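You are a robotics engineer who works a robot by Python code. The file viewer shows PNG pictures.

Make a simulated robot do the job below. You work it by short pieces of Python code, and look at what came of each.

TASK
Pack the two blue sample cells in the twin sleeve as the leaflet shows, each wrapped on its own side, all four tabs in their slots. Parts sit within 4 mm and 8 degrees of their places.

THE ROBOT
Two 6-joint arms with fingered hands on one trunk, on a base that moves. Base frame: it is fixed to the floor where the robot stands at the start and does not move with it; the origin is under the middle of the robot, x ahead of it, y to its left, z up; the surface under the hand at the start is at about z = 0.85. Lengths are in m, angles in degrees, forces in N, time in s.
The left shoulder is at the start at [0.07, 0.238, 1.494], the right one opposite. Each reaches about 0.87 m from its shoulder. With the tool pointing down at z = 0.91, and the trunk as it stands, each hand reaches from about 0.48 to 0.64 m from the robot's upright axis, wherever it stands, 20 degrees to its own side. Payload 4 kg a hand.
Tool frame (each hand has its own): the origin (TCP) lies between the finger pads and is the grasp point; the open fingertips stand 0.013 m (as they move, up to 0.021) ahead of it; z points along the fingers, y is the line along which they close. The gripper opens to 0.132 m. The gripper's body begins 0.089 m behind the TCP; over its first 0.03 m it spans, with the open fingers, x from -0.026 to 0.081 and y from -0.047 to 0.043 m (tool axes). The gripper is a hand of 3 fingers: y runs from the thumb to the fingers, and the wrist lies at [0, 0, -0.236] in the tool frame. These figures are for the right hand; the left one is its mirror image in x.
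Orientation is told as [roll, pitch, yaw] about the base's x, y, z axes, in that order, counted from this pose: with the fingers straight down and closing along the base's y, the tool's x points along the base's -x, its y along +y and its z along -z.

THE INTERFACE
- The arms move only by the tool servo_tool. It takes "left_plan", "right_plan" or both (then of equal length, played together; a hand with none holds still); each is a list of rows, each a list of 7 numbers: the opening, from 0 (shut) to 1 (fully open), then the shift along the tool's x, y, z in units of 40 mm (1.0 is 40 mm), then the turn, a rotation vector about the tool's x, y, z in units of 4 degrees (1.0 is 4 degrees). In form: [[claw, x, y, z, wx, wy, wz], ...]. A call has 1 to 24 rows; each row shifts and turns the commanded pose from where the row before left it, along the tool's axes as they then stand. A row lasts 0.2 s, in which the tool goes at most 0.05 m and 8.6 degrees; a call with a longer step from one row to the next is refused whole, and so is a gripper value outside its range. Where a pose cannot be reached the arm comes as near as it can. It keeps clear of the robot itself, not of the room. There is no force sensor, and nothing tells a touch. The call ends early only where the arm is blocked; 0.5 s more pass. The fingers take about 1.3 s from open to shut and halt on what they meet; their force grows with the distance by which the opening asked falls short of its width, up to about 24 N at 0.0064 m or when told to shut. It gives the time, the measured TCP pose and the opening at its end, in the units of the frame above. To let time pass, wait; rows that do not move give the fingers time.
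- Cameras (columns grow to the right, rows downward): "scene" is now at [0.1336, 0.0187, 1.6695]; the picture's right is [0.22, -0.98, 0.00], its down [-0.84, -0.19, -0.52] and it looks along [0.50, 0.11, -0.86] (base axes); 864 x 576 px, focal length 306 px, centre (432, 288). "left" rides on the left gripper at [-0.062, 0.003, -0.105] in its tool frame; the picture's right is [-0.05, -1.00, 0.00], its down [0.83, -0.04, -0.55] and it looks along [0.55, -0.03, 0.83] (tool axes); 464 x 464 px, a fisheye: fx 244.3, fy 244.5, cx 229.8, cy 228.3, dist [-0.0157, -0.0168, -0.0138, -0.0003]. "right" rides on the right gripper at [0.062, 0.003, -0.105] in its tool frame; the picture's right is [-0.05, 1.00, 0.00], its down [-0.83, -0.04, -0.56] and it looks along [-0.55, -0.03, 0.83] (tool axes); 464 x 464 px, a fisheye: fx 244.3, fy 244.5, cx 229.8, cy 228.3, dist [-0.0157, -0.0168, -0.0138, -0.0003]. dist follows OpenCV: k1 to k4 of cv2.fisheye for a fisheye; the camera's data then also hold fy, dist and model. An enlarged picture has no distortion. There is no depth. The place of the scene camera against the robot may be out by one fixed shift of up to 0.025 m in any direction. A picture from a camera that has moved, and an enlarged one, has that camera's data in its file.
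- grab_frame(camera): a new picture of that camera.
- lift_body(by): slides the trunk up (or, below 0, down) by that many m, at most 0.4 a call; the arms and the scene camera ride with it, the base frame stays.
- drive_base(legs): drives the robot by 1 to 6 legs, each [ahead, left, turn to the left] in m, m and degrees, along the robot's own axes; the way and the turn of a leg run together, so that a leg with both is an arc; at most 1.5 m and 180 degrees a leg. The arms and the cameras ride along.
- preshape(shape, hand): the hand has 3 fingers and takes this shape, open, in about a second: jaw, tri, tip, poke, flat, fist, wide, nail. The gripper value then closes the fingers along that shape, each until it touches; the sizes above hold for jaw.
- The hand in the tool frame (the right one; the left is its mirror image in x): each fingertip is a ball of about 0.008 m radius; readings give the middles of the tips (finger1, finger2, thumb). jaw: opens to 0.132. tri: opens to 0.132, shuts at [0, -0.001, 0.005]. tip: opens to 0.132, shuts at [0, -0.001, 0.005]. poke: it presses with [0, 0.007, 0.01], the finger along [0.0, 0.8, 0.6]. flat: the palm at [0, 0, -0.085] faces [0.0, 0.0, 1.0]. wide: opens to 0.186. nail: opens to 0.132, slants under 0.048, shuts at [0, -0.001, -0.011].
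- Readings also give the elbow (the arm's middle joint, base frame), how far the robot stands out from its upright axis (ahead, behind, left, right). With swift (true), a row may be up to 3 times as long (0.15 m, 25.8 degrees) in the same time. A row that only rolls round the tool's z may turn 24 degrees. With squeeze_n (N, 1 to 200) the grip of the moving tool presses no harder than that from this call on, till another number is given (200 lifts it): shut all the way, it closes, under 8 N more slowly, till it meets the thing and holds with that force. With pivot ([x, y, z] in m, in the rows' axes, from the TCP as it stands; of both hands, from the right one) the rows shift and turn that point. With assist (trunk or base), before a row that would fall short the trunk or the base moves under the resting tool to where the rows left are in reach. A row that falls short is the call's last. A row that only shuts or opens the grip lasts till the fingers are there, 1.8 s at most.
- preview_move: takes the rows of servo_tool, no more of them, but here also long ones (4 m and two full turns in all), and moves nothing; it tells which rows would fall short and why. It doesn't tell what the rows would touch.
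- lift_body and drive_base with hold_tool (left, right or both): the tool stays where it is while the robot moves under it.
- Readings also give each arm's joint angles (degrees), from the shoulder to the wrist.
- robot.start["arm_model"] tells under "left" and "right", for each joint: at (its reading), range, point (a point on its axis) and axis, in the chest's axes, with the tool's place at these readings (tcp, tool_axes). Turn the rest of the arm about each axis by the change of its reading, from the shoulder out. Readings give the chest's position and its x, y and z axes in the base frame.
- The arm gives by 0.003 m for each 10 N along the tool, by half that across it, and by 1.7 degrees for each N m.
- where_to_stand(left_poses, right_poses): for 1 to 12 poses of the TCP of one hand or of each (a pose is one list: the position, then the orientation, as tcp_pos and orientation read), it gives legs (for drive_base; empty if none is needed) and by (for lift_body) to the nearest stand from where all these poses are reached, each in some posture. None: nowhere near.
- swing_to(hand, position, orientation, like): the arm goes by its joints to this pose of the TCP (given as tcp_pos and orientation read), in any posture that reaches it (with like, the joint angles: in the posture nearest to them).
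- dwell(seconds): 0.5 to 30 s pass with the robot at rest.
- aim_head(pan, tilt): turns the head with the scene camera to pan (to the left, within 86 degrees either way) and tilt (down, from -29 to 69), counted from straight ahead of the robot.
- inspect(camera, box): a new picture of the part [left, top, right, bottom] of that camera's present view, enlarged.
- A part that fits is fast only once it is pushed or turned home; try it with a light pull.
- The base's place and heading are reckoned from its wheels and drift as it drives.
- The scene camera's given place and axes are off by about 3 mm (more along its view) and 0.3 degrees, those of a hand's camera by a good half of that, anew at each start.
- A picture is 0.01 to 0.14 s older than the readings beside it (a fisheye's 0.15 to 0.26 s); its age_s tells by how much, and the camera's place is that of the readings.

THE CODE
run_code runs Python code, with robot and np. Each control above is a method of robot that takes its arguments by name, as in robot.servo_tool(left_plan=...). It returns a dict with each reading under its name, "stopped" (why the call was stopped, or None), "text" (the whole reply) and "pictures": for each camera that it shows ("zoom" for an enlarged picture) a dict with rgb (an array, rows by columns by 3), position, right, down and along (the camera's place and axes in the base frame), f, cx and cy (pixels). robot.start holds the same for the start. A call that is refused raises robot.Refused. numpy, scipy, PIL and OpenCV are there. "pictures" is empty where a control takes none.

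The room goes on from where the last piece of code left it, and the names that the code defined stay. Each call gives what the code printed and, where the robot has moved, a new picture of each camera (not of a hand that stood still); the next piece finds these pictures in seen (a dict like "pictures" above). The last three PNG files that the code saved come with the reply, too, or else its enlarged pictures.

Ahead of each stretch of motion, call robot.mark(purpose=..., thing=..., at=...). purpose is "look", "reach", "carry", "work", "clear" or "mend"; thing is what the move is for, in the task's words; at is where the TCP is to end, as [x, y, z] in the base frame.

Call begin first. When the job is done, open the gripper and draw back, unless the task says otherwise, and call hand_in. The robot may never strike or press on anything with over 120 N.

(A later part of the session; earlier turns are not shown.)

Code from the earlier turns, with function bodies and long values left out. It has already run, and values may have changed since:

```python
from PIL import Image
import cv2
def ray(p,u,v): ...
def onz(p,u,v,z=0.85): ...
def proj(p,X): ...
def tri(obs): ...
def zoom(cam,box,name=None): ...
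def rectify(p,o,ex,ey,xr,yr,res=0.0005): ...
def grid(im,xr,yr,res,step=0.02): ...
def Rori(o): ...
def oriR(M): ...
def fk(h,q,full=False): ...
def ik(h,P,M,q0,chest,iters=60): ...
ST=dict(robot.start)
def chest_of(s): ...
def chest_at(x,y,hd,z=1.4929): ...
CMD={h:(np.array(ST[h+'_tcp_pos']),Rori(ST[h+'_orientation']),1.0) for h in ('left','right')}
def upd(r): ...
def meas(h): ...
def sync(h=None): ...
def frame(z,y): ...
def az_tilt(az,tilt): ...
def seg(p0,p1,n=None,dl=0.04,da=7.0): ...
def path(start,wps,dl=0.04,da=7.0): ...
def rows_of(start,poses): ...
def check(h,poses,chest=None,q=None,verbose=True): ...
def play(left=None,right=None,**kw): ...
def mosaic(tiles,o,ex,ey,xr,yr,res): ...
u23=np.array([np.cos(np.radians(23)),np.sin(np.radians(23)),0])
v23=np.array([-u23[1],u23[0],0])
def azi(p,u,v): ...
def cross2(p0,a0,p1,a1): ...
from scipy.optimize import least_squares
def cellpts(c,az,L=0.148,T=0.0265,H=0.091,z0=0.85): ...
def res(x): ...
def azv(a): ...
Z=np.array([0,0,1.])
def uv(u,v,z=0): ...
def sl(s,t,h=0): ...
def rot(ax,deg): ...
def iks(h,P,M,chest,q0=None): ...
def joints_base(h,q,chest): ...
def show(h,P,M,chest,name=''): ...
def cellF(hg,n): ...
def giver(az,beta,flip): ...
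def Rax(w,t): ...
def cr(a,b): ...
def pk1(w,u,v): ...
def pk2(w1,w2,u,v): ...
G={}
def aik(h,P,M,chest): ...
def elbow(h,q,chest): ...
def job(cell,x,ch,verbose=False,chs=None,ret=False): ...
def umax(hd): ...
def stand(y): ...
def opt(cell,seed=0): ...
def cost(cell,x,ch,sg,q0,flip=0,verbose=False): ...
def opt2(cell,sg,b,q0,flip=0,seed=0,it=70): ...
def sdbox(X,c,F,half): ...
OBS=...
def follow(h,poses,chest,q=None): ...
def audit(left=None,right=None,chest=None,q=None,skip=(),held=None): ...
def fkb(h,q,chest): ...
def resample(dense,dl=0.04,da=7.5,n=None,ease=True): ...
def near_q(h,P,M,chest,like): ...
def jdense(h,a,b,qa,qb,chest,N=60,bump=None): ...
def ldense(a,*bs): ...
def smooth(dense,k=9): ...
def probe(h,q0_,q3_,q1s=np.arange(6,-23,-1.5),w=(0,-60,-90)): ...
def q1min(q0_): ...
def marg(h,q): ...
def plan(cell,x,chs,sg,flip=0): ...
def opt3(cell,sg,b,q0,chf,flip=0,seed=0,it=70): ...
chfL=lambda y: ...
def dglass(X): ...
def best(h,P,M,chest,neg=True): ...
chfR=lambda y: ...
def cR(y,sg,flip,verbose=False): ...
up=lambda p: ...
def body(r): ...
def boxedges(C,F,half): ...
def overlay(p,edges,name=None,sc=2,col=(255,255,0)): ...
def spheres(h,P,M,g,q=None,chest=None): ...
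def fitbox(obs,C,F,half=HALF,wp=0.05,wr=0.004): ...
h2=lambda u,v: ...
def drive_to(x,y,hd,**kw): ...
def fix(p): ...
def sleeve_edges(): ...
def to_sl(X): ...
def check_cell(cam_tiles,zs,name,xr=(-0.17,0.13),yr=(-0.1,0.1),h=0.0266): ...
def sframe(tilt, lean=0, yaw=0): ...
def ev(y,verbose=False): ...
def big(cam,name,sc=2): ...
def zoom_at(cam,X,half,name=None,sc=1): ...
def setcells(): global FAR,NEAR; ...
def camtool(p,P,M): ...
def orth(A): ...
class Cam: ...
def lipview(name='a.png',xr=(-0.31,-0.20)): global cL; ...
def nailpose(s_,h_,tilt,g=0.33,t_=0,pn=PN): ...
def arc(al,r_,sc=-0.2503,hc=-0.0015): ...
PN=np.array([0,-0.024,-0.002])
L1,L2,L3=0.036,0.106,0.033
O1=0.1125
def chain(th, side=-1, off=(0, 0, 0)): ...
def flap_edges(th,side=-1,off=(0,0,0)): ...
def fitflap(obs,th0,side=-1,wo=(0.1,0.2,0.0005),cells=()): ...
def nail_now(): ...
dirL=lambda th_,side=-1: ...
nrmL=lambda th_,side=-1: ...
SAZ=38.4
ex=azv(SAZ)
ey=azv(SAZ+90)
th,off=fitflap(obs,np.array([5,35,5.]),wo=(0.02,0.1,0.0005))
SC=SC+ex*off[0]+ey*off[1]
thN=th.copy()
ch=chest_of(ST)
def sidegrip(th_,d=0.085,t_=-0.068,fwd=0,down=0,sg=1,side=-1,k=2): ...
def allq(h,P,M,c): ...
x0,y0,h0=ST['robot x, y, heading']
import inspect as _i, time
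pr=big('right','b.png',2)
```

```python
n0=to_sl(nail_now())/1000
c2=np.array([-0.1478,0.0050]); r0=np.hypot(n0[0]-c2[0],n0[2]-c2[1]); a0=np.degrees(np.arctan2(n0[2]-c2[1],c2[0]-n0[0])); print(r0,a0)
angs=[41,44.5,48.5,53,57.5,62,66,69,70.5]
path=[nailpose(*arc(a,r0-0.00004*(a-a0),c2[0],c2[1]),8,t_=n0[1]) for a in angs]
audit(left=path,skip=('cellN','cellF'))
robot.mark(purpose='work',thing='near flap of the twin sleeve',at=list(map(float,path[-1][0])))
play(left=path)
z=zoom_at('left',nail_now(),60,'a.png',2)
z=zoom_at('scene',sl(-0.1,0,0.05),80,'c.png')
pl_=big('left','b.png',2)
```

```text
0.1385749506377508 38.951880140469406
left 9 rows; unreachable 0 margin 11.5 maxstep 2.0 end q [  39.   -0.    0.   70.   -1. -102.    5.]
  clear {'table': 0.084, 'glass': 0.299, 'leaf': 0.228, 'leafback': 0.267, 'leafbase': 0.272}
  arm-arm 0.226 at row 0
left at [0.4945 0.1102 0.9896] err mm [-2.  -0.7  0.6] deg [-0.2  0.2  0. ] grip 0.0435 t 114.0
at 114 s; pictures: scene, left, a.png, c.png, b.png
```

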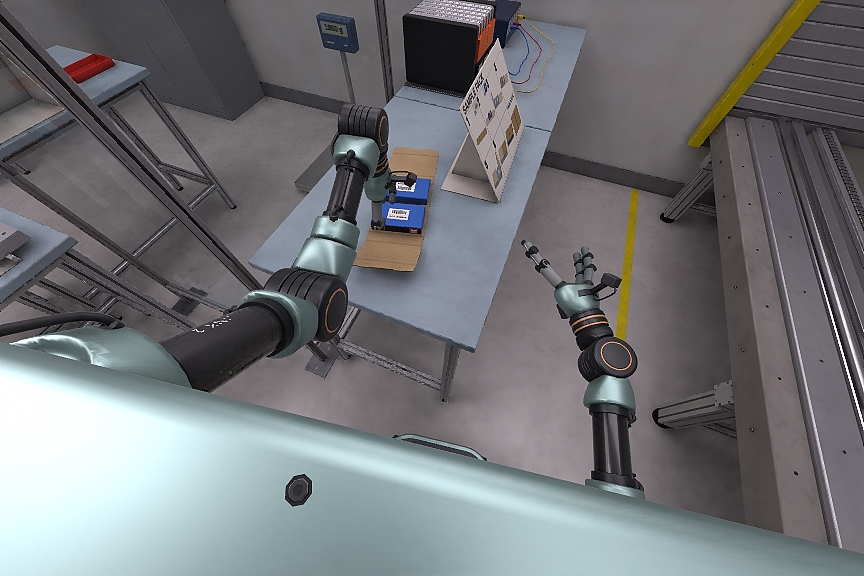

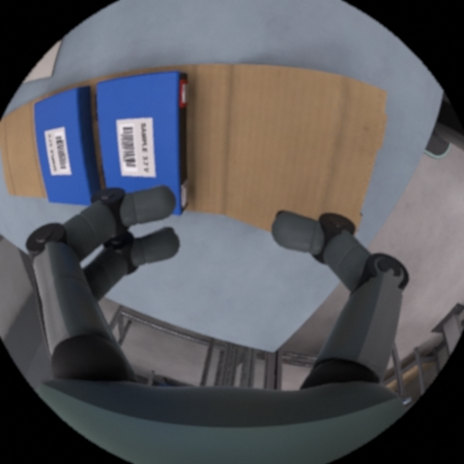

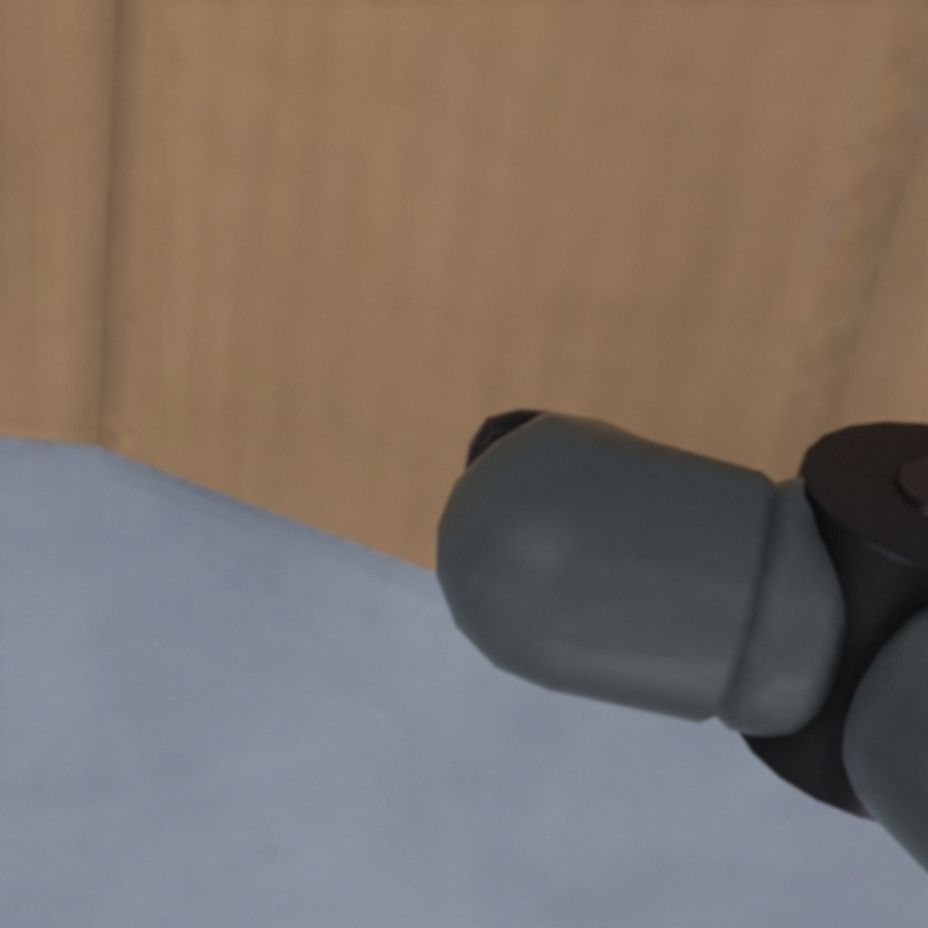

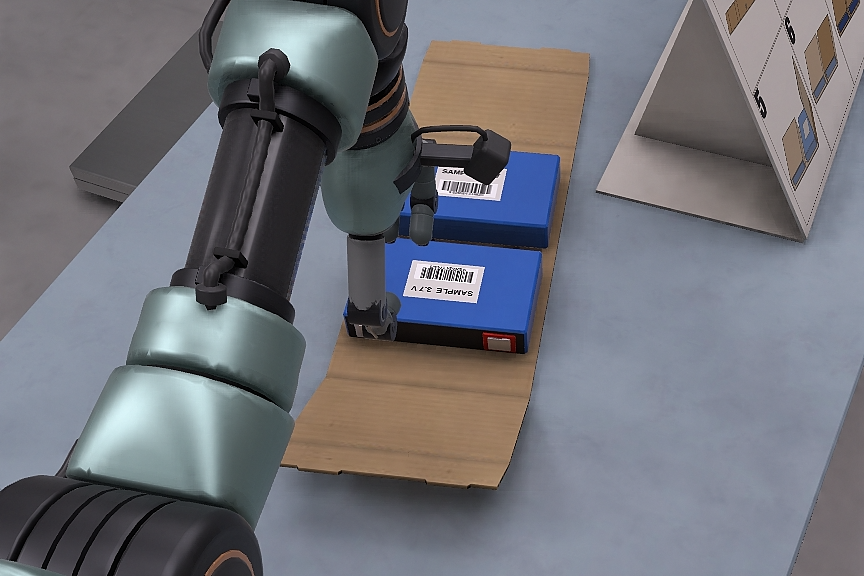

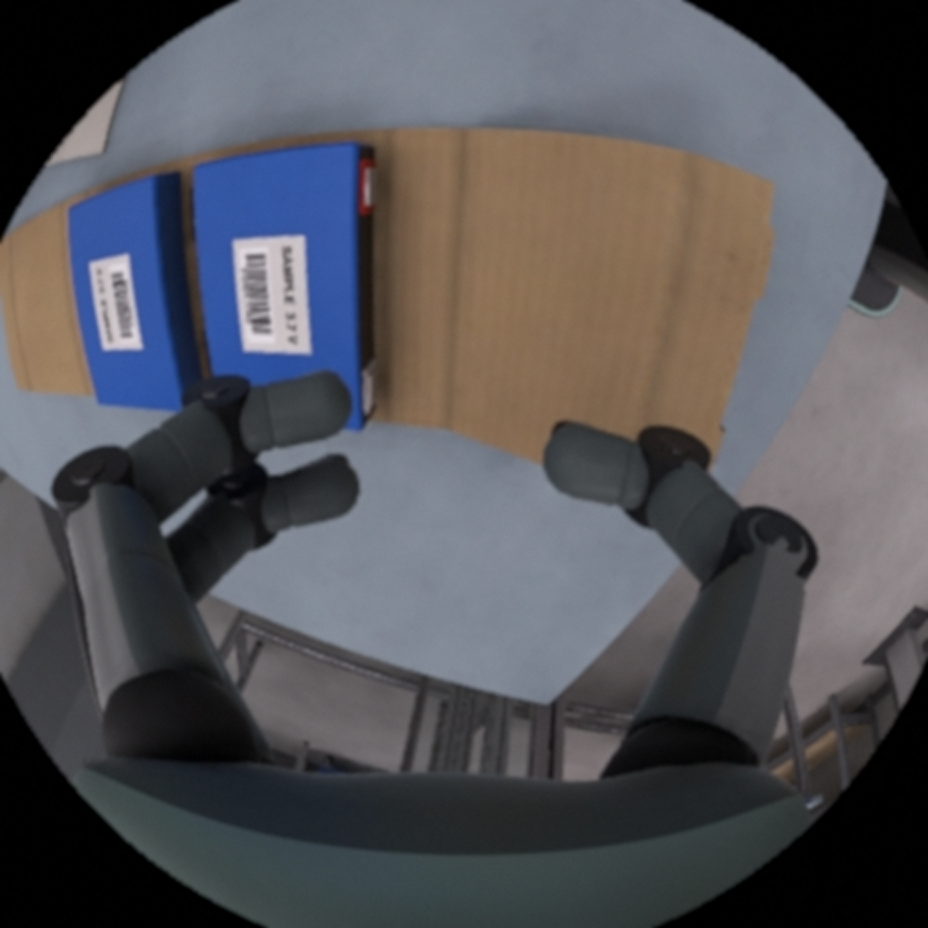

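```python
cL=Cam('left'); zs=zoom_at('scene',sl(-0.1,0,0.05),80)
print([k for k in dir(cL) if not k.startswith('_')])
for th in ([0,22,0],):
    overlay(cL.p,flap_edges(th)+flap_edges([0,0,0],1),'a.png',2); overlay(zs,flap_edges(th)+flap_edges([0,0,0],1),'b.png',2)
```

```text
['Q', 'at', 'fx', 'h', 'p', 'pos', 'tiles', 'zoom']
at 114 s; pictures: a.png, b.png
```

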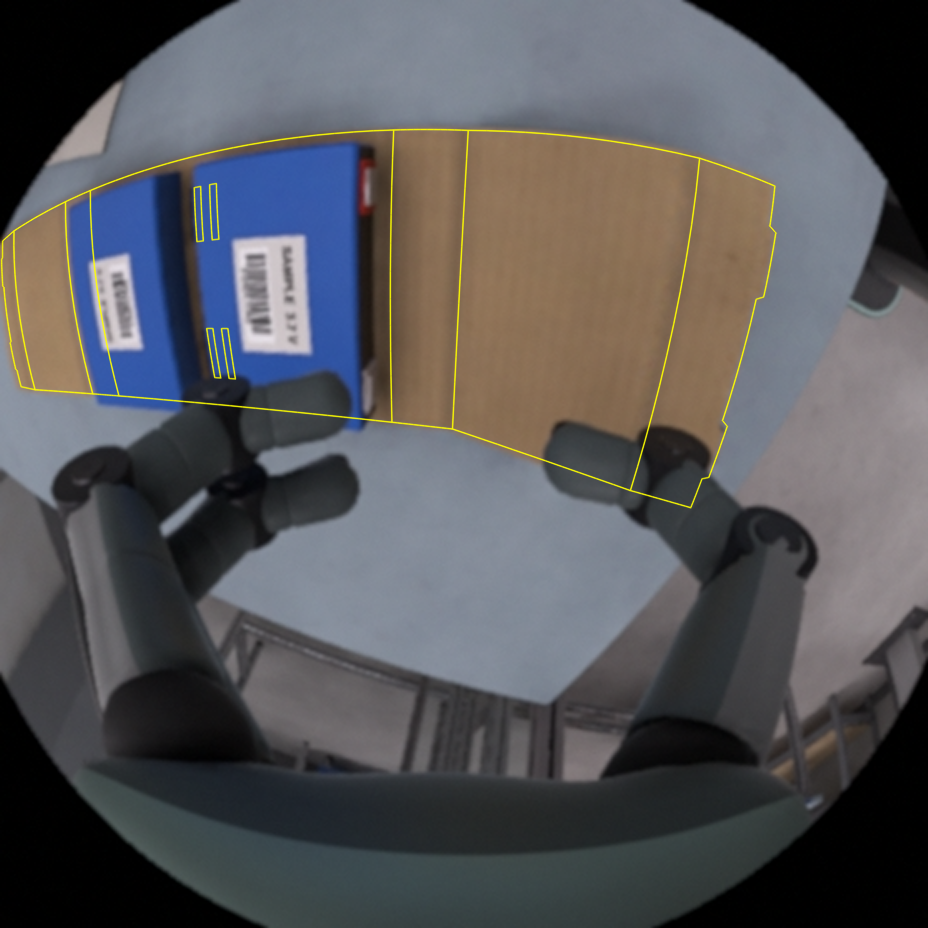

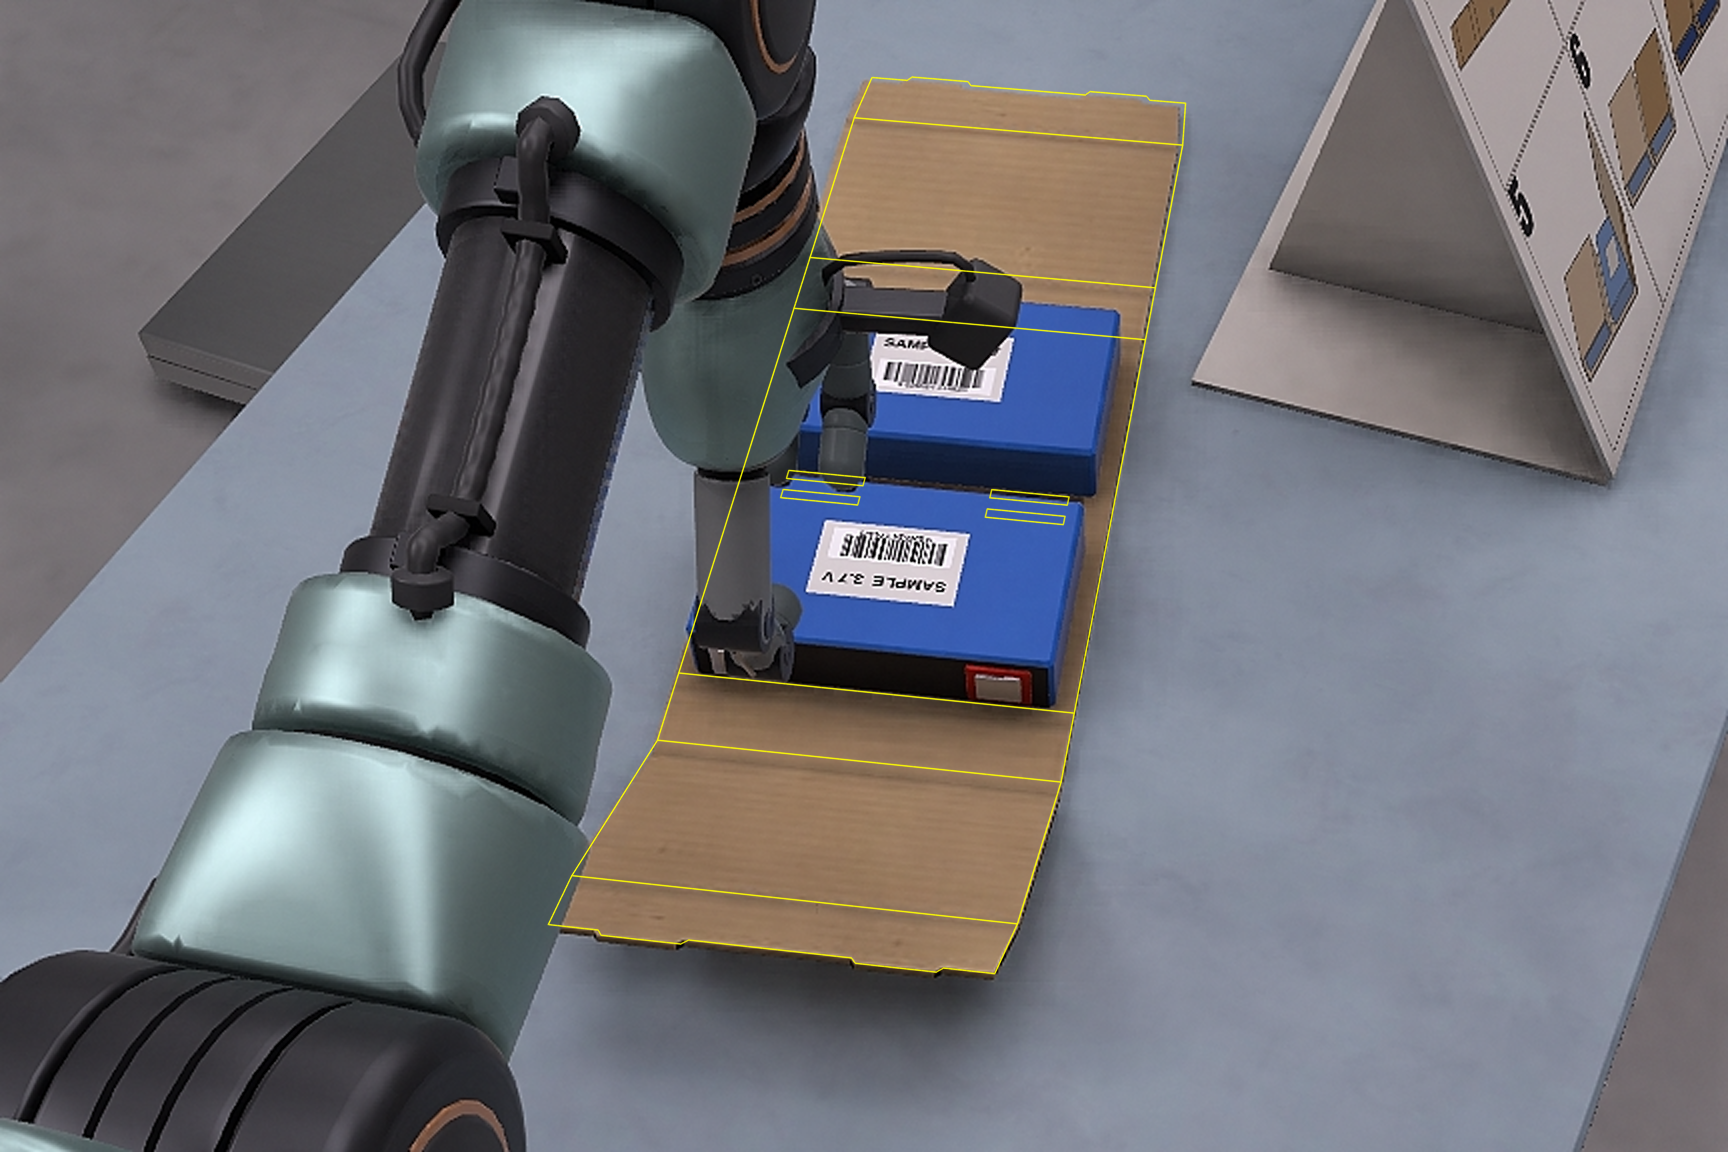

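```python
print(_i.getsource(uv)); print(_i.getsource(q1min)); print(G['left']['rg'].tolist())
g_=G['left']; print('S',g_['S'],'upper',np.linalg.norm(g_['E']-g_['S']),'fore',np.linalg.norm(g_['W']-g_['E']))
print('SC uv',uv(SC),'base uv',uv(np.r_[ST['robot x, y, heading'][:2],0]))
def far_poses(D,yaw=0):
    out=[]
    for s_,h_ in ((0.292,-0.002),(0.275,0.003),(0.245,0.07),(0.2,0.11)):
        if yaw==0: M=sframe(-8); P=sl(s_-D,0,h_)-M@np.array([0,0.024,-0.002])
        else: M=sframe(-8,0,180); P=sl(s_-D,0,h_)-M@PN
        out.append((P,M))
    return out
res=[]
for D in (0.14,0.18):
  for hand in ('left','right'):
    bb=[]
    for hd in range(-25,70,10):
        b=(-99,)
        for v in np.arange(-0.5,0.05,0.05):
            xy=(u23*(umax(hd)-0.015)+v23*v)[:2]
            for zc in (1.15,1.22,1.3):
                ch=chest_at(*xy,hd,zc); m=min(best(hand,P,M,ch)[0] for P,M in far_poses(D)[::3])
                if m>b[0]: b=(round(m,1),hd,round(v,2),zc)
        bb.append(b)
    print(D,hand,[b for b in bb if b[0]>-99])
```

```text
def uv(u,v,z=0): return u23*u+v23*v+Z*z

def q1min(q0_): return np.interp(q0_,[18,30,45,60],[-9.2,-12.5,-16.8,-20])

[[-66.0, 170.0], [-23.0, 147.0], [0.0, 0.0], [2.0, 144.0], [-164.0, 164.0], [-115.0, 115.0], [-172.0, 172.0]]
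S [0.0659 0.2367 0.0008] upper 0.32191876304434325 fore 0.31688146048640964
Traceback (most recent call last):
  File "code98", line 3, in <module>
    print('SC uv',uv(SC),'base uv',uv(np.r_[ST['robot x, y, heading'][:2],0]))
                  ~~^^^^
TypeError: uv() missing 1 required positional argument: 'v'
at 114 s; pictures: none, as the robot has not moved
```

```python
touv=lambda X:(round(float(np.r_[X[:2],0]@u23),3),round(float(np.r_[X[:2],0]@v23),3))
print('SC uv',touv(SC),'base uv',touv(np.array(ST['robot x, y, heading'])))
def far_poses(D,yaw=0):
    out=[]
    for s_,h_ in ((0.292,-0.002),(0.275,0.003),(0.245,0.07),(0.2,0.11)):
        if yaw==0: M=sframe(-8); P=sl(s_-D,0,h_)-M@np.array([0,0.024,-0.002])
        else: M=sframe(-8,0,180); P=sl(s_-D,0,h_)-M@PN
        out.append((P,M))
    return out
for D in (0.14,0.18):
  for hand in ('left','right'):
    bb=[]
    for hd in range(-25,70,10):
        b=(-99,)
        for v in np.arange(-0.5,0.05,0.05):
            xy=(u23*(umax(hd)-0.015)+v23*v)[:2]
            for zc in (1.15,1.22,1.3):
                ch=chest_at(*xy,hd,zc); m=min(best(hand,P,M,ch)[0] for P,M in far_poses(D)[::3])
                if m>b[0]: b=(round(float(m),1),hd,round(float(v),2),zc)
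        bb.append(b)
    print(D,hand,[b for b in bb if b[0]>-99])
print([(h,round(umax(h),3)) for h in range(-25,70,10)])
```

```text
SC uv (0.663, -0.048) base uv (-0.077, -0.439)
0.14 left [(4.7, -25, -0.15, 1.22), (-17.7, -15, -0.15, 1.15)]
0.14 right []
0.18 left [(13.8, -25, -0.1, 1.3), (6.1, -15, -0.25, 1.22), (-12.3, -5, -0.25, 1.22), (-23.0, 5, -0.25, 1.15)]
0.18 right [(-25.4, 55, -0.0, 1.15), (-3.7, 65, -0.0, 1.3)]
[(-25, np.float64(-0.007)), (-15, np.float64(-0.003)), (-5, np.float64(0.005)), (5, np.float64(0.022)), (15, np.float64(0.039)), (25, np.float64(0.051)), (35, np.float64(0.033)), (45, np.float64(0.014)), (55, np.float64(0.001)), (65, np.float64(-0.004))]
at 114 s; pictures: none, as the robot has not moved
```

```python
obs=[(cL.p,h2(773,184),(3,L3,-0.0795)),(cL.p,h2(451,428),(2,0,0.082)),(cL.p,h2(464,130),(2,0,-0.082)),(cL.p,h2(695,155),(3,0,-0.082)),(cL.p,h2(20,387),(0,-0.2875,0.0795))]
thN,off=fitflap(obs,np.array([0,22,0.]))
def lipgrip(th_,d=0.020,lag=0,g=0,ds=0,side=-1,t_=0,lean=0):
    f=chain(th_,side,(ds,0,0)); X=f(3,d,t_,-0.0015); A=sum(th_)+lag
    M=sframe((90-A)*(-side)); M=rot(M[:,1],lean)@M
    return (X-M[:,2]*0.005,M,g)
D=0.21
x,y,hd=ST['robot x, y, heading']
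for zc in (1.44,1.46,1.48):
    ch=chest_at(x,y,hd,zc); print(zc)
    for nm,p in (('grasp',lipgrip([0,22,0],lag=18)),('pull',lipgrip([0,15,15],lag=10,ds=-D)),('pull2',lipgrip([0,15,25],lag=15,ds=-D)),('c60',lipgrip([0,3,60],lag=12,ds=-D)),('c120',lipgrip([0,3,120],lag=12,ds=-D)),('c120b',lipgrip([0,3,120],lag=22,ds=-D))):
        m,q=best('left',p[0],p[1],ch); print('  ',nm,round(m,1),None if q is None else q.round())
for D_ in (0.20,0.22):
    bb=[]
    for hd_ in range(-25,10,5):
        b=(-99,)
        for v in np.arange(-0.45,0.0,0.025):
            xy=(u23*(umax(hd_)-0.015)+v23*v)[:2]
            for zc in (1.15,1.22,1.26,1.3):
                ch=chest_at(*xy,hd_,zc); m=min(best('left',P,M,ch)[0] for P,M in far_poses(D_)[::3])
                if m>b[0]: b=(round(float(m),1),hd_,round(float(v),2),zc)
        bb.append(b)
    print(D_,[b for b in bb if b[0]>-99])
```

```text
angles [-0.3 25.1 -2.4] off [1.2 0.3] 0.1 res [0.3 0.5 0.4 0.1 0.5]
1.44
   grasp 14.2 [-11.  -4.   0.  94. -11. -33.   9.]
   pull -5.9 [-47. -11.   0. 112. -10. -15.   2.]
   pull2 -8.9 [-42. -12.   0. 120.  -8. -43.  -2.]
   c60 -0.2 [-28.  -9.   0. 117.  -8. -73.   1.]
   c120 -5.4 [  22.   -1.    0.   54.    4. -120.    7.]
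   c120b 1.2 [  37.   -1.    0.   22.    5. -114.    6.]
1.46
   grasp 15.2 [-10.  -4.   0.  90. -12. -30.  10.]
   pull -2.6 [-45. -10.   0. 108. -14. -13.   7.]
   pull2 -5.1 [-41. -11.   0. 115.  -9. -40.   0.]
   c60 2.4 [-27.  -8.   0. 113.  -8. -70.   2.]
   c120 -0.4 [  24.   -1.    0.   47.    4. -115.    6.]
   c120b -99 None
1.48
   grasp 16.0 [ -9.  -4.   0.  85. -13. -26.  12.]
   pull 0.2 [-43.  -9.   0. 103. -20. -10.  14.]
   pull2 -1.9 [-39. -10.   0. 111.  -9. -37.   2.]
   c60 4.6 [-27.  -8.   0. 109.  -8. -67.   3.]
   c120 5.6 [  27.   -1.    0.   38.    4. -109.    6.]
   c120b -99 None
0.2 [(15.7, -25, -0.12, 1.3), (19.1, -20, -0.17, 1.3), (16.3, -15, -0.25, 1.26), (9.8, -10, -0.35, 1.22), (-1.1, -5, -0.37, 1.22), (-8.8, 0, -0.3, 1.26), (-13.1, 5, -0.25, 1.26)]
0.22 [(11.8, -25, -0.07, 1.3), (19.8, -20, -0.17, 1.3), (20.2, -15, -0.25, 1.3), (16.2, -10, -0.32, 1.26), (8.4, -5, -0.4, 1.22), (-2.3, 0, -0.32, 1.3), (-6.5, 5, -0.32, 1.3)]
at 114 s; pictures: none, as the robot has not moved
```

```python
SC=SC+ex*0.0012; setcells(); thN=np.array([0,24.3,0.])
D=0.22; LE=-10
ch=chest_at(x,y,hd,1.475)
for nm,p in (('grasp',lipgrip(thN,lag=16,lean=LE)),('pull',lipgrip([0,15,15],lag=10,ds=-D,lean=LE)),('pull2',lipgrip([0,15,25],lag=15,ds=-D,lean=LE)),('c60',lipgrip([0,3,60],lag=12,ds=-D,lean=LE)),('c100',lipgrip([0,3,100],lag=12,ds=-D,lean=LE)),('c120',lipgrip([0,3,120],lag=12,ds=-D,lean=LE)),('c120b',lipgrip([0,3,120],lag=18,ds=-D,lean=LE))):
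    m,q=best('left',p[0],p[1],ch); print('  ',nm,round(m,1),None if q is None else q.round())
gr=lipgrip(thN,d=0.021,lag=16,lean=LE,g=0.3)
print(to_sl(gr[0]))
pre=(gr[0]-gr[1][:,2]*0.04,gr[1],0.34)
start=(CMD['left'][0]+Z*0.1,CMD['left'][1],1.0)
path=resample(ldense(start,pre,gr),0.04,7.5)
def flapclear(path,th_,side=-1,ds=0,h='left'):
    f=chain(th_,side,(ds,0,0)); pts=np.array([f(k,d,t,n) for k,l in ((1,L1),(2,L2),(3,L3+0.001)) for d in np.linspace(0,l,int(l/0.002)) for t in np.linspace(-0.082,0.082,42) for n in (0,-0.003)])
    from scipy.spatial import cKDTree
    T=cKDTree(pts); out=[]
    for p in path:
        X,r=spheres(h,*p); out.append((T.query(X)[0]-r).min())
    return (np.array(out)*1000).round()
print(flapclear(path,thN)); audit(left=path,chest=ch,skip=('cellF',))
```

```text
grasp 35.4 [ -9.   3.   0.  86.  16. -28.  -9.]
   pull 21.7 [-44.  -1.   0. 104.  33. -11. -29.]
   pull2 25.1 [-41.   0.   0. 113.  12. -37.  -5.]
   c60 33.3 [-29.   2.   0. 110.  11. -66.   2.]
   c100 7.4 [   3.    3.    0.   81.   16. -108.    8.]
   c120 3.1 [  22.    3.    0.   46.   16. -112.    7.]
   c120b 2.9 [  33.    3.    0.   24.   15. -107.    5.]
[-268.6209    0.8682   54.08  ]
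[141. 107.  76.  49.  28.  24.  17.  17.]
left 8 rows; unreachable 0 margin 15.3 maxstep 16.0 end q [ -9.   3.   0.  87.  16. -28.  -9.]
  clear {'table': 0.024, 'glass': 0.301, 'leaf': 0.214, 'leafback': 0.264, 'leafbase': 0.311, 'cellN': 0.14}
  arm-arm 0.24 at row 3
at 114 s; pictures: none, as the robot has not moved
```

```python
robot.mark(purpose='reach',thing='lip of the near flap',at=list(map(float,gr[0])))
body(robot.lift_body(by=0.10)); upd(robot.preshape(shape='jaw',hand='left')); sync('left'); sync('right')
print(ST['chest position'],CMD['left'][0],CMD['left'][2])
path=resample(ldense(CMD['left'],pre,gr),0.04,7.5)
play(left=path)
cL=Cam('left'); overlay(cL.p,flap_edges(thN),'a.png',2)
zs=zoom_at('scene',sl(-0.2,0,0.05),80); overlay(zs,flap_edges(thN),'b.png',1)
```

```text
[0.1006, -0.4338, 33.3] [0.1022, -0.4348, 1.4748] [0.4945, 0.1101, 1.0871] [0.654, -0.2553, 1.1323]
[0.1022, -0.4348, 1.4748] [0.4952 0.1102 1.0881] 0.33
left at [0.4159 0.0501 0.908 ] err mm [-3.   1.2  0.9] deg [ 0.1 -0.3  0.2] grip 0.038 t 118.9
at 119 s; pictures: scene, right, left, a.png, b.png
```

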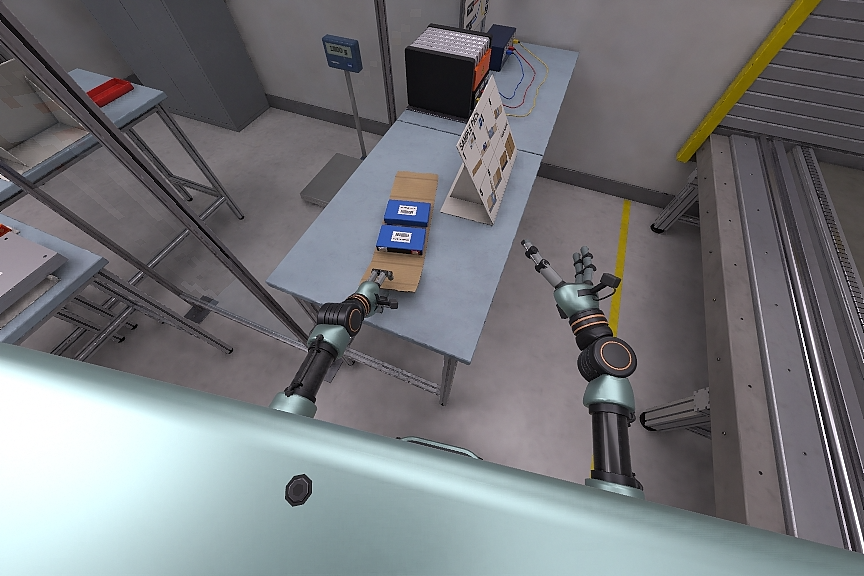

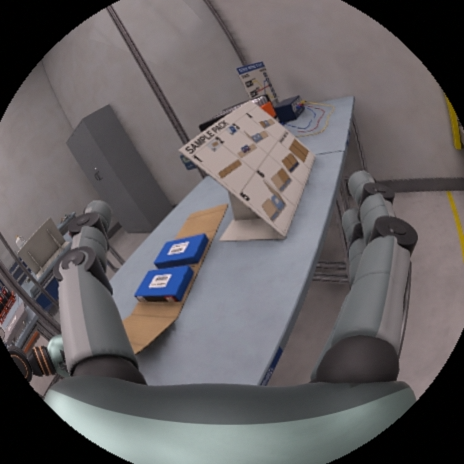

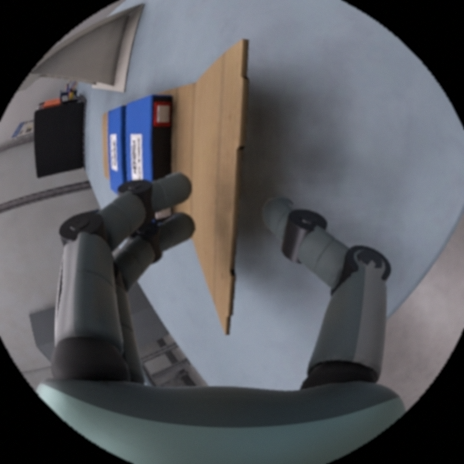

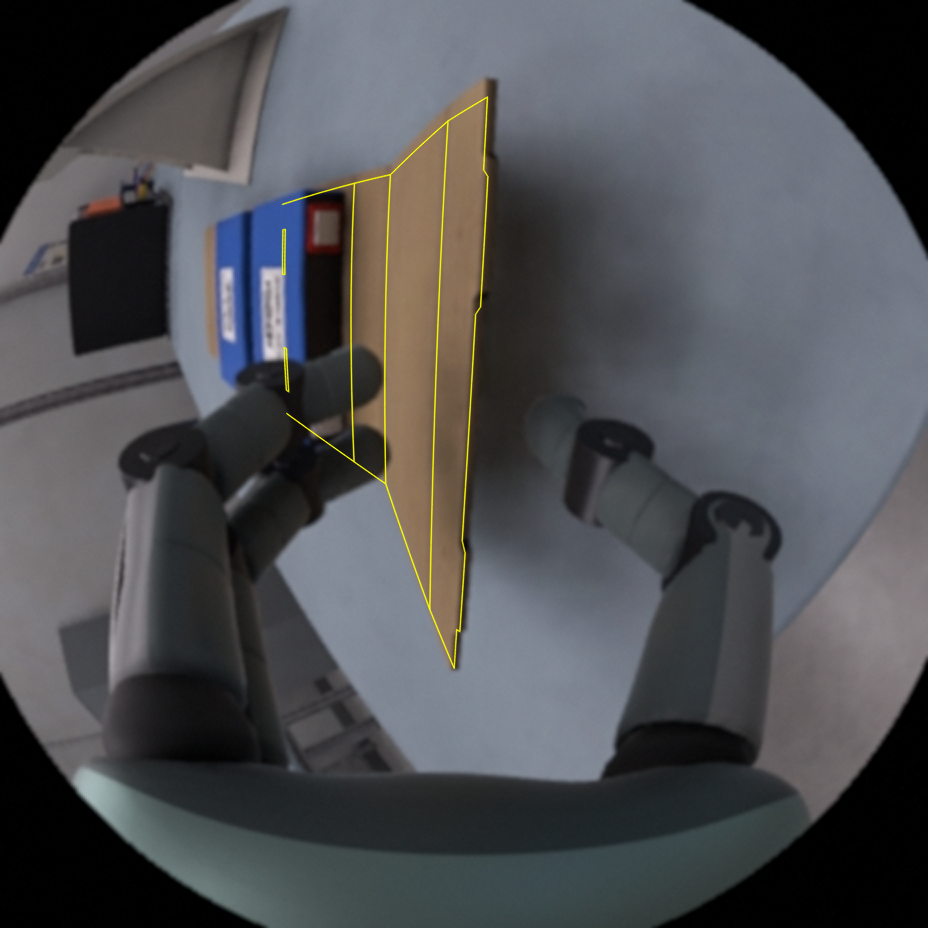

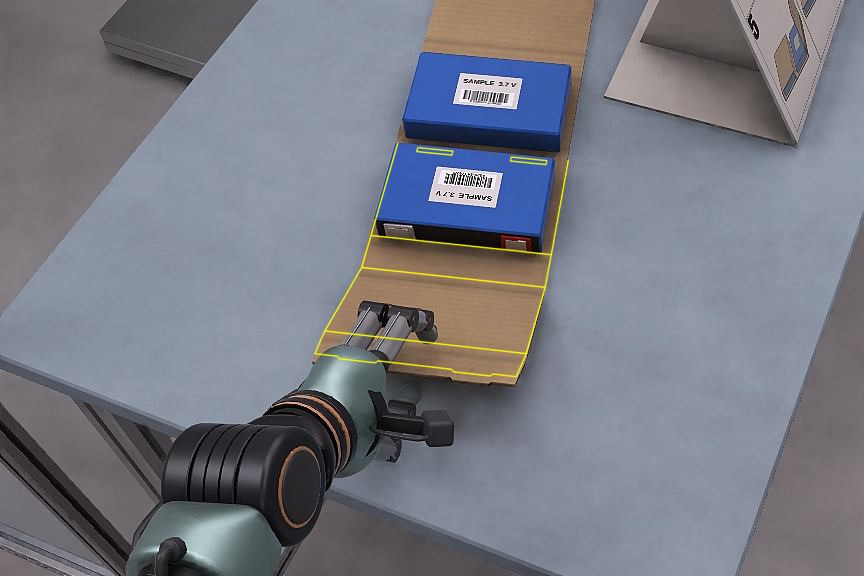

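```python
obs=[(cL.p,h2(487,79),(3,L3,-0.0795)),(cL.p,h2(453,667),(3,L3,0.0795)),(cL.p,h2(386,484),(2,0,0.082)),(cL.p,h2(390,168),(2,0,-0.082)),(cL.p,h2(483,297),(3,L3+0.003,-0.031)),(cL.p,h2(464,551),(3,L3+0.003,0.031))]
th_,off=fitflap(obs,np.array([0,24,0.]),wo=(0.05,0.05,0.0005))
f=chain(th_,-1,off); P,M,_=CMD['left']
print('edge mid in tool',(M.T@(f(3,L3,0)-P)*1000).round(1),'crease3',(M.T@(f(3,0,0)-P)*1000).round(1))
overlay(cL.p,flap_edges(th_,-1,off),'a.png',2)
print(ST['left_fingertips'])
```

```text
angles [  4.   26.  -22.9] off [-4.2 -2.2] 0.1 res [0.8 0.8 0.4 0.2 0.5 0.7]
edge mid in tool [-5.4 -1.3 -9.3] crease3 [-0.5 16.8 17.9]
[[-0.012, 0.0257, 0.0051], [0.0122, 0.0263, 0.0049], [0.0003, -0.0279, 0.0039]]
at 119 s; pictures: a.png
```

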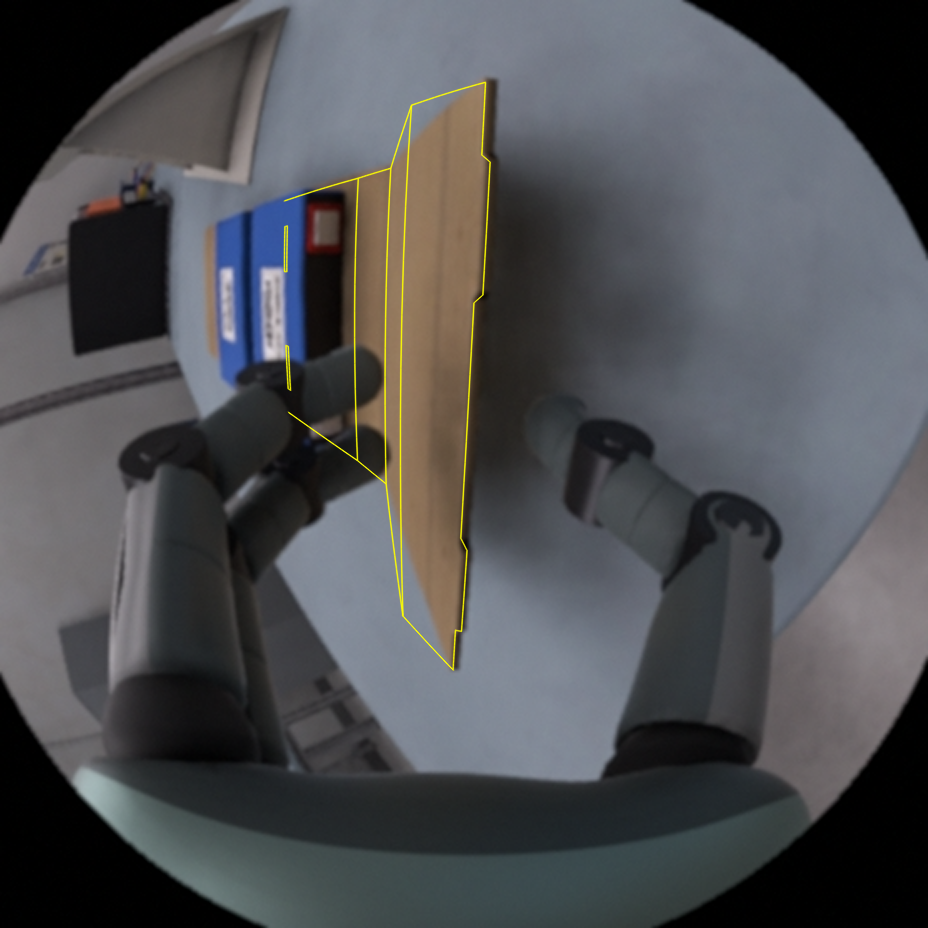

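```python
def fit2(obs,th0,free,side=-1,wo=(0.05,0.05,0.0005),o0=(0,0,0),dh=False):
    th0=np.array(th0,float); free=list(free); n=len(free)
    def un(x): t_=th0.copy(); t_[free]=x[:n]; return t_,np.array(o0)+x[n:n+3]
    def f(x):
        t_,o=un(x); g=chain(t_,side,o); out=[]
        for p,px,k in obs: out+=list(np.cross(g(*k)+Z*x[-1]-np.array(p['position']),ray(p,*px)))
        return np.r_[out,x[n:n+3]*np.array(wo),x[-1]*(0.05 if dh else 100)]
    s=least_squares(f,np.r_[th0[free],0,0,0,0],x_scale=[1]*n+[0.001,0.001,1,0.001]); t_,o=un(s.x); r_=f(s.x)[:3*len(obs)].reshape(-1,3)
    print('angles',t_.round(1),'off',(o[:2]*1000).round(1),o[2].round(1),'dh',round(s.x[-1]*1000,1),'res',(np.linalg.norm(r_,axis=1)*1000).round(1)); return t_,o
th_,off=fit2(obs,[0,24,0],[1],dh=True)
P,M,_=CMD['left']; P1=P+dirL(thN)*0.0025
robot.mark(purpose='reach',thing='lip of the near flap',at=list(map(float,P1)))
play(left=[(P1,M,0.2),(P1,M,0.0)],squeeze_n=200)
print(ST['left_fingertips'])
cL=Cam('left'); Image.fromarray(cv2.resize(cL.p['rgb'],None,fx=2,fy=2,interpolation=cv2.INTER_CUBIC)).save('a.png')
```

```text
angles [ 0.  24.6  0. ] off [-2.7 -1.8] 0.2 dh 1.7 res [0.6 1.1 0.9 0.3 0.8 0.3]
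left at [0.4157 0.0486 0.9076] err mm [-1.4  1.1 -0.5] deg [ 0.2 -0.1  0.2] grip 0.0005 t 120.8
[[-0.0119, 0.0069, 0.0054], [0.0118, 0.0078, 0.0051], [0.0005, -0.0084, 0.004]]
at 121 s; pictures: scene, left, a.png
```

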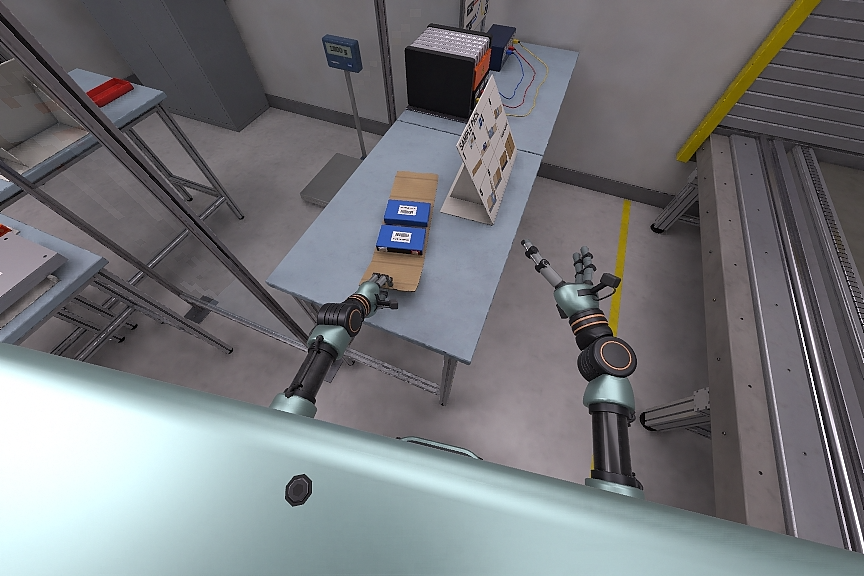

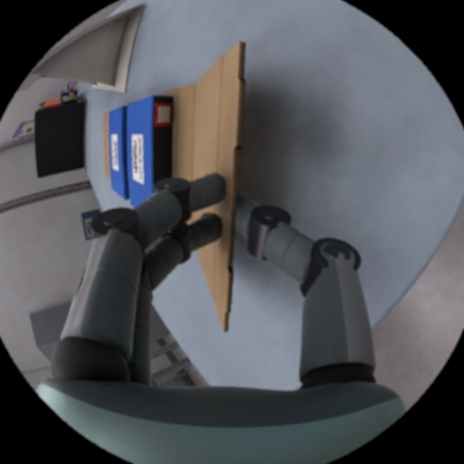

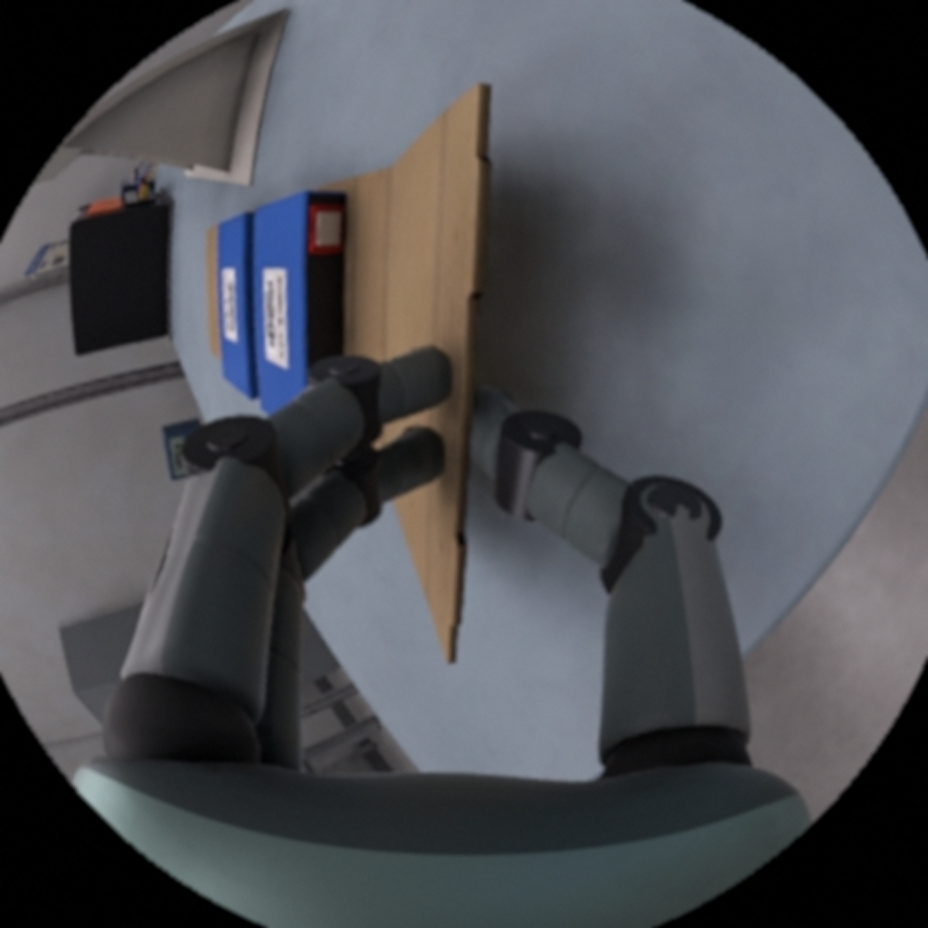

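```python
P,M,_=CMD['left']; end=(P-ex*(D+0.002)-Z*0.003,M,0.0)
fr=(1-np.cos(np.linspace(0,np.pi,13)[1:]))/2
path=[(P+(end[0]-P)*k,M,0.0) for k in fr]
audit(left=path,skip=('cellF','cellN'))
robot.mark(purpose='carry',thing='twin sleeve',at=list(map(float,end[0])))
play(left=path)
SC0=SC.copy(); SC=SC-ex*D; setcells()
cL=Cam('left'); overlay(cL.p,flap_edges([8,14,0]),'a.png',2)
zs=zoom_at('scene',sl(0,0,0.02),110); overlay(zs,flap_edges([8,14,0])+flap_edges([0,0,0],1),'b.png',2)
```

```text
left 12 rows; unreachable 0 margin 21.0 maxstep 5.0 end q [-45.  -0.   0. 108.  27. -14. -23.]
  clear {'table': 0.036, 'glass': 0.325, 'leaf': 0.373, 'leafback': 0.408, 'leafbase': 0.365}
  arm-arm 0.303 at row 0
left at [ 0.2451 -0.0881  0.9042] err mm [ 2.   2.3 -0.9] deg [ 0.5 -0.3  0.1] grip 0.0003 t 123.8
at 124 s; pictures: scene, left, a.png, b.png
```

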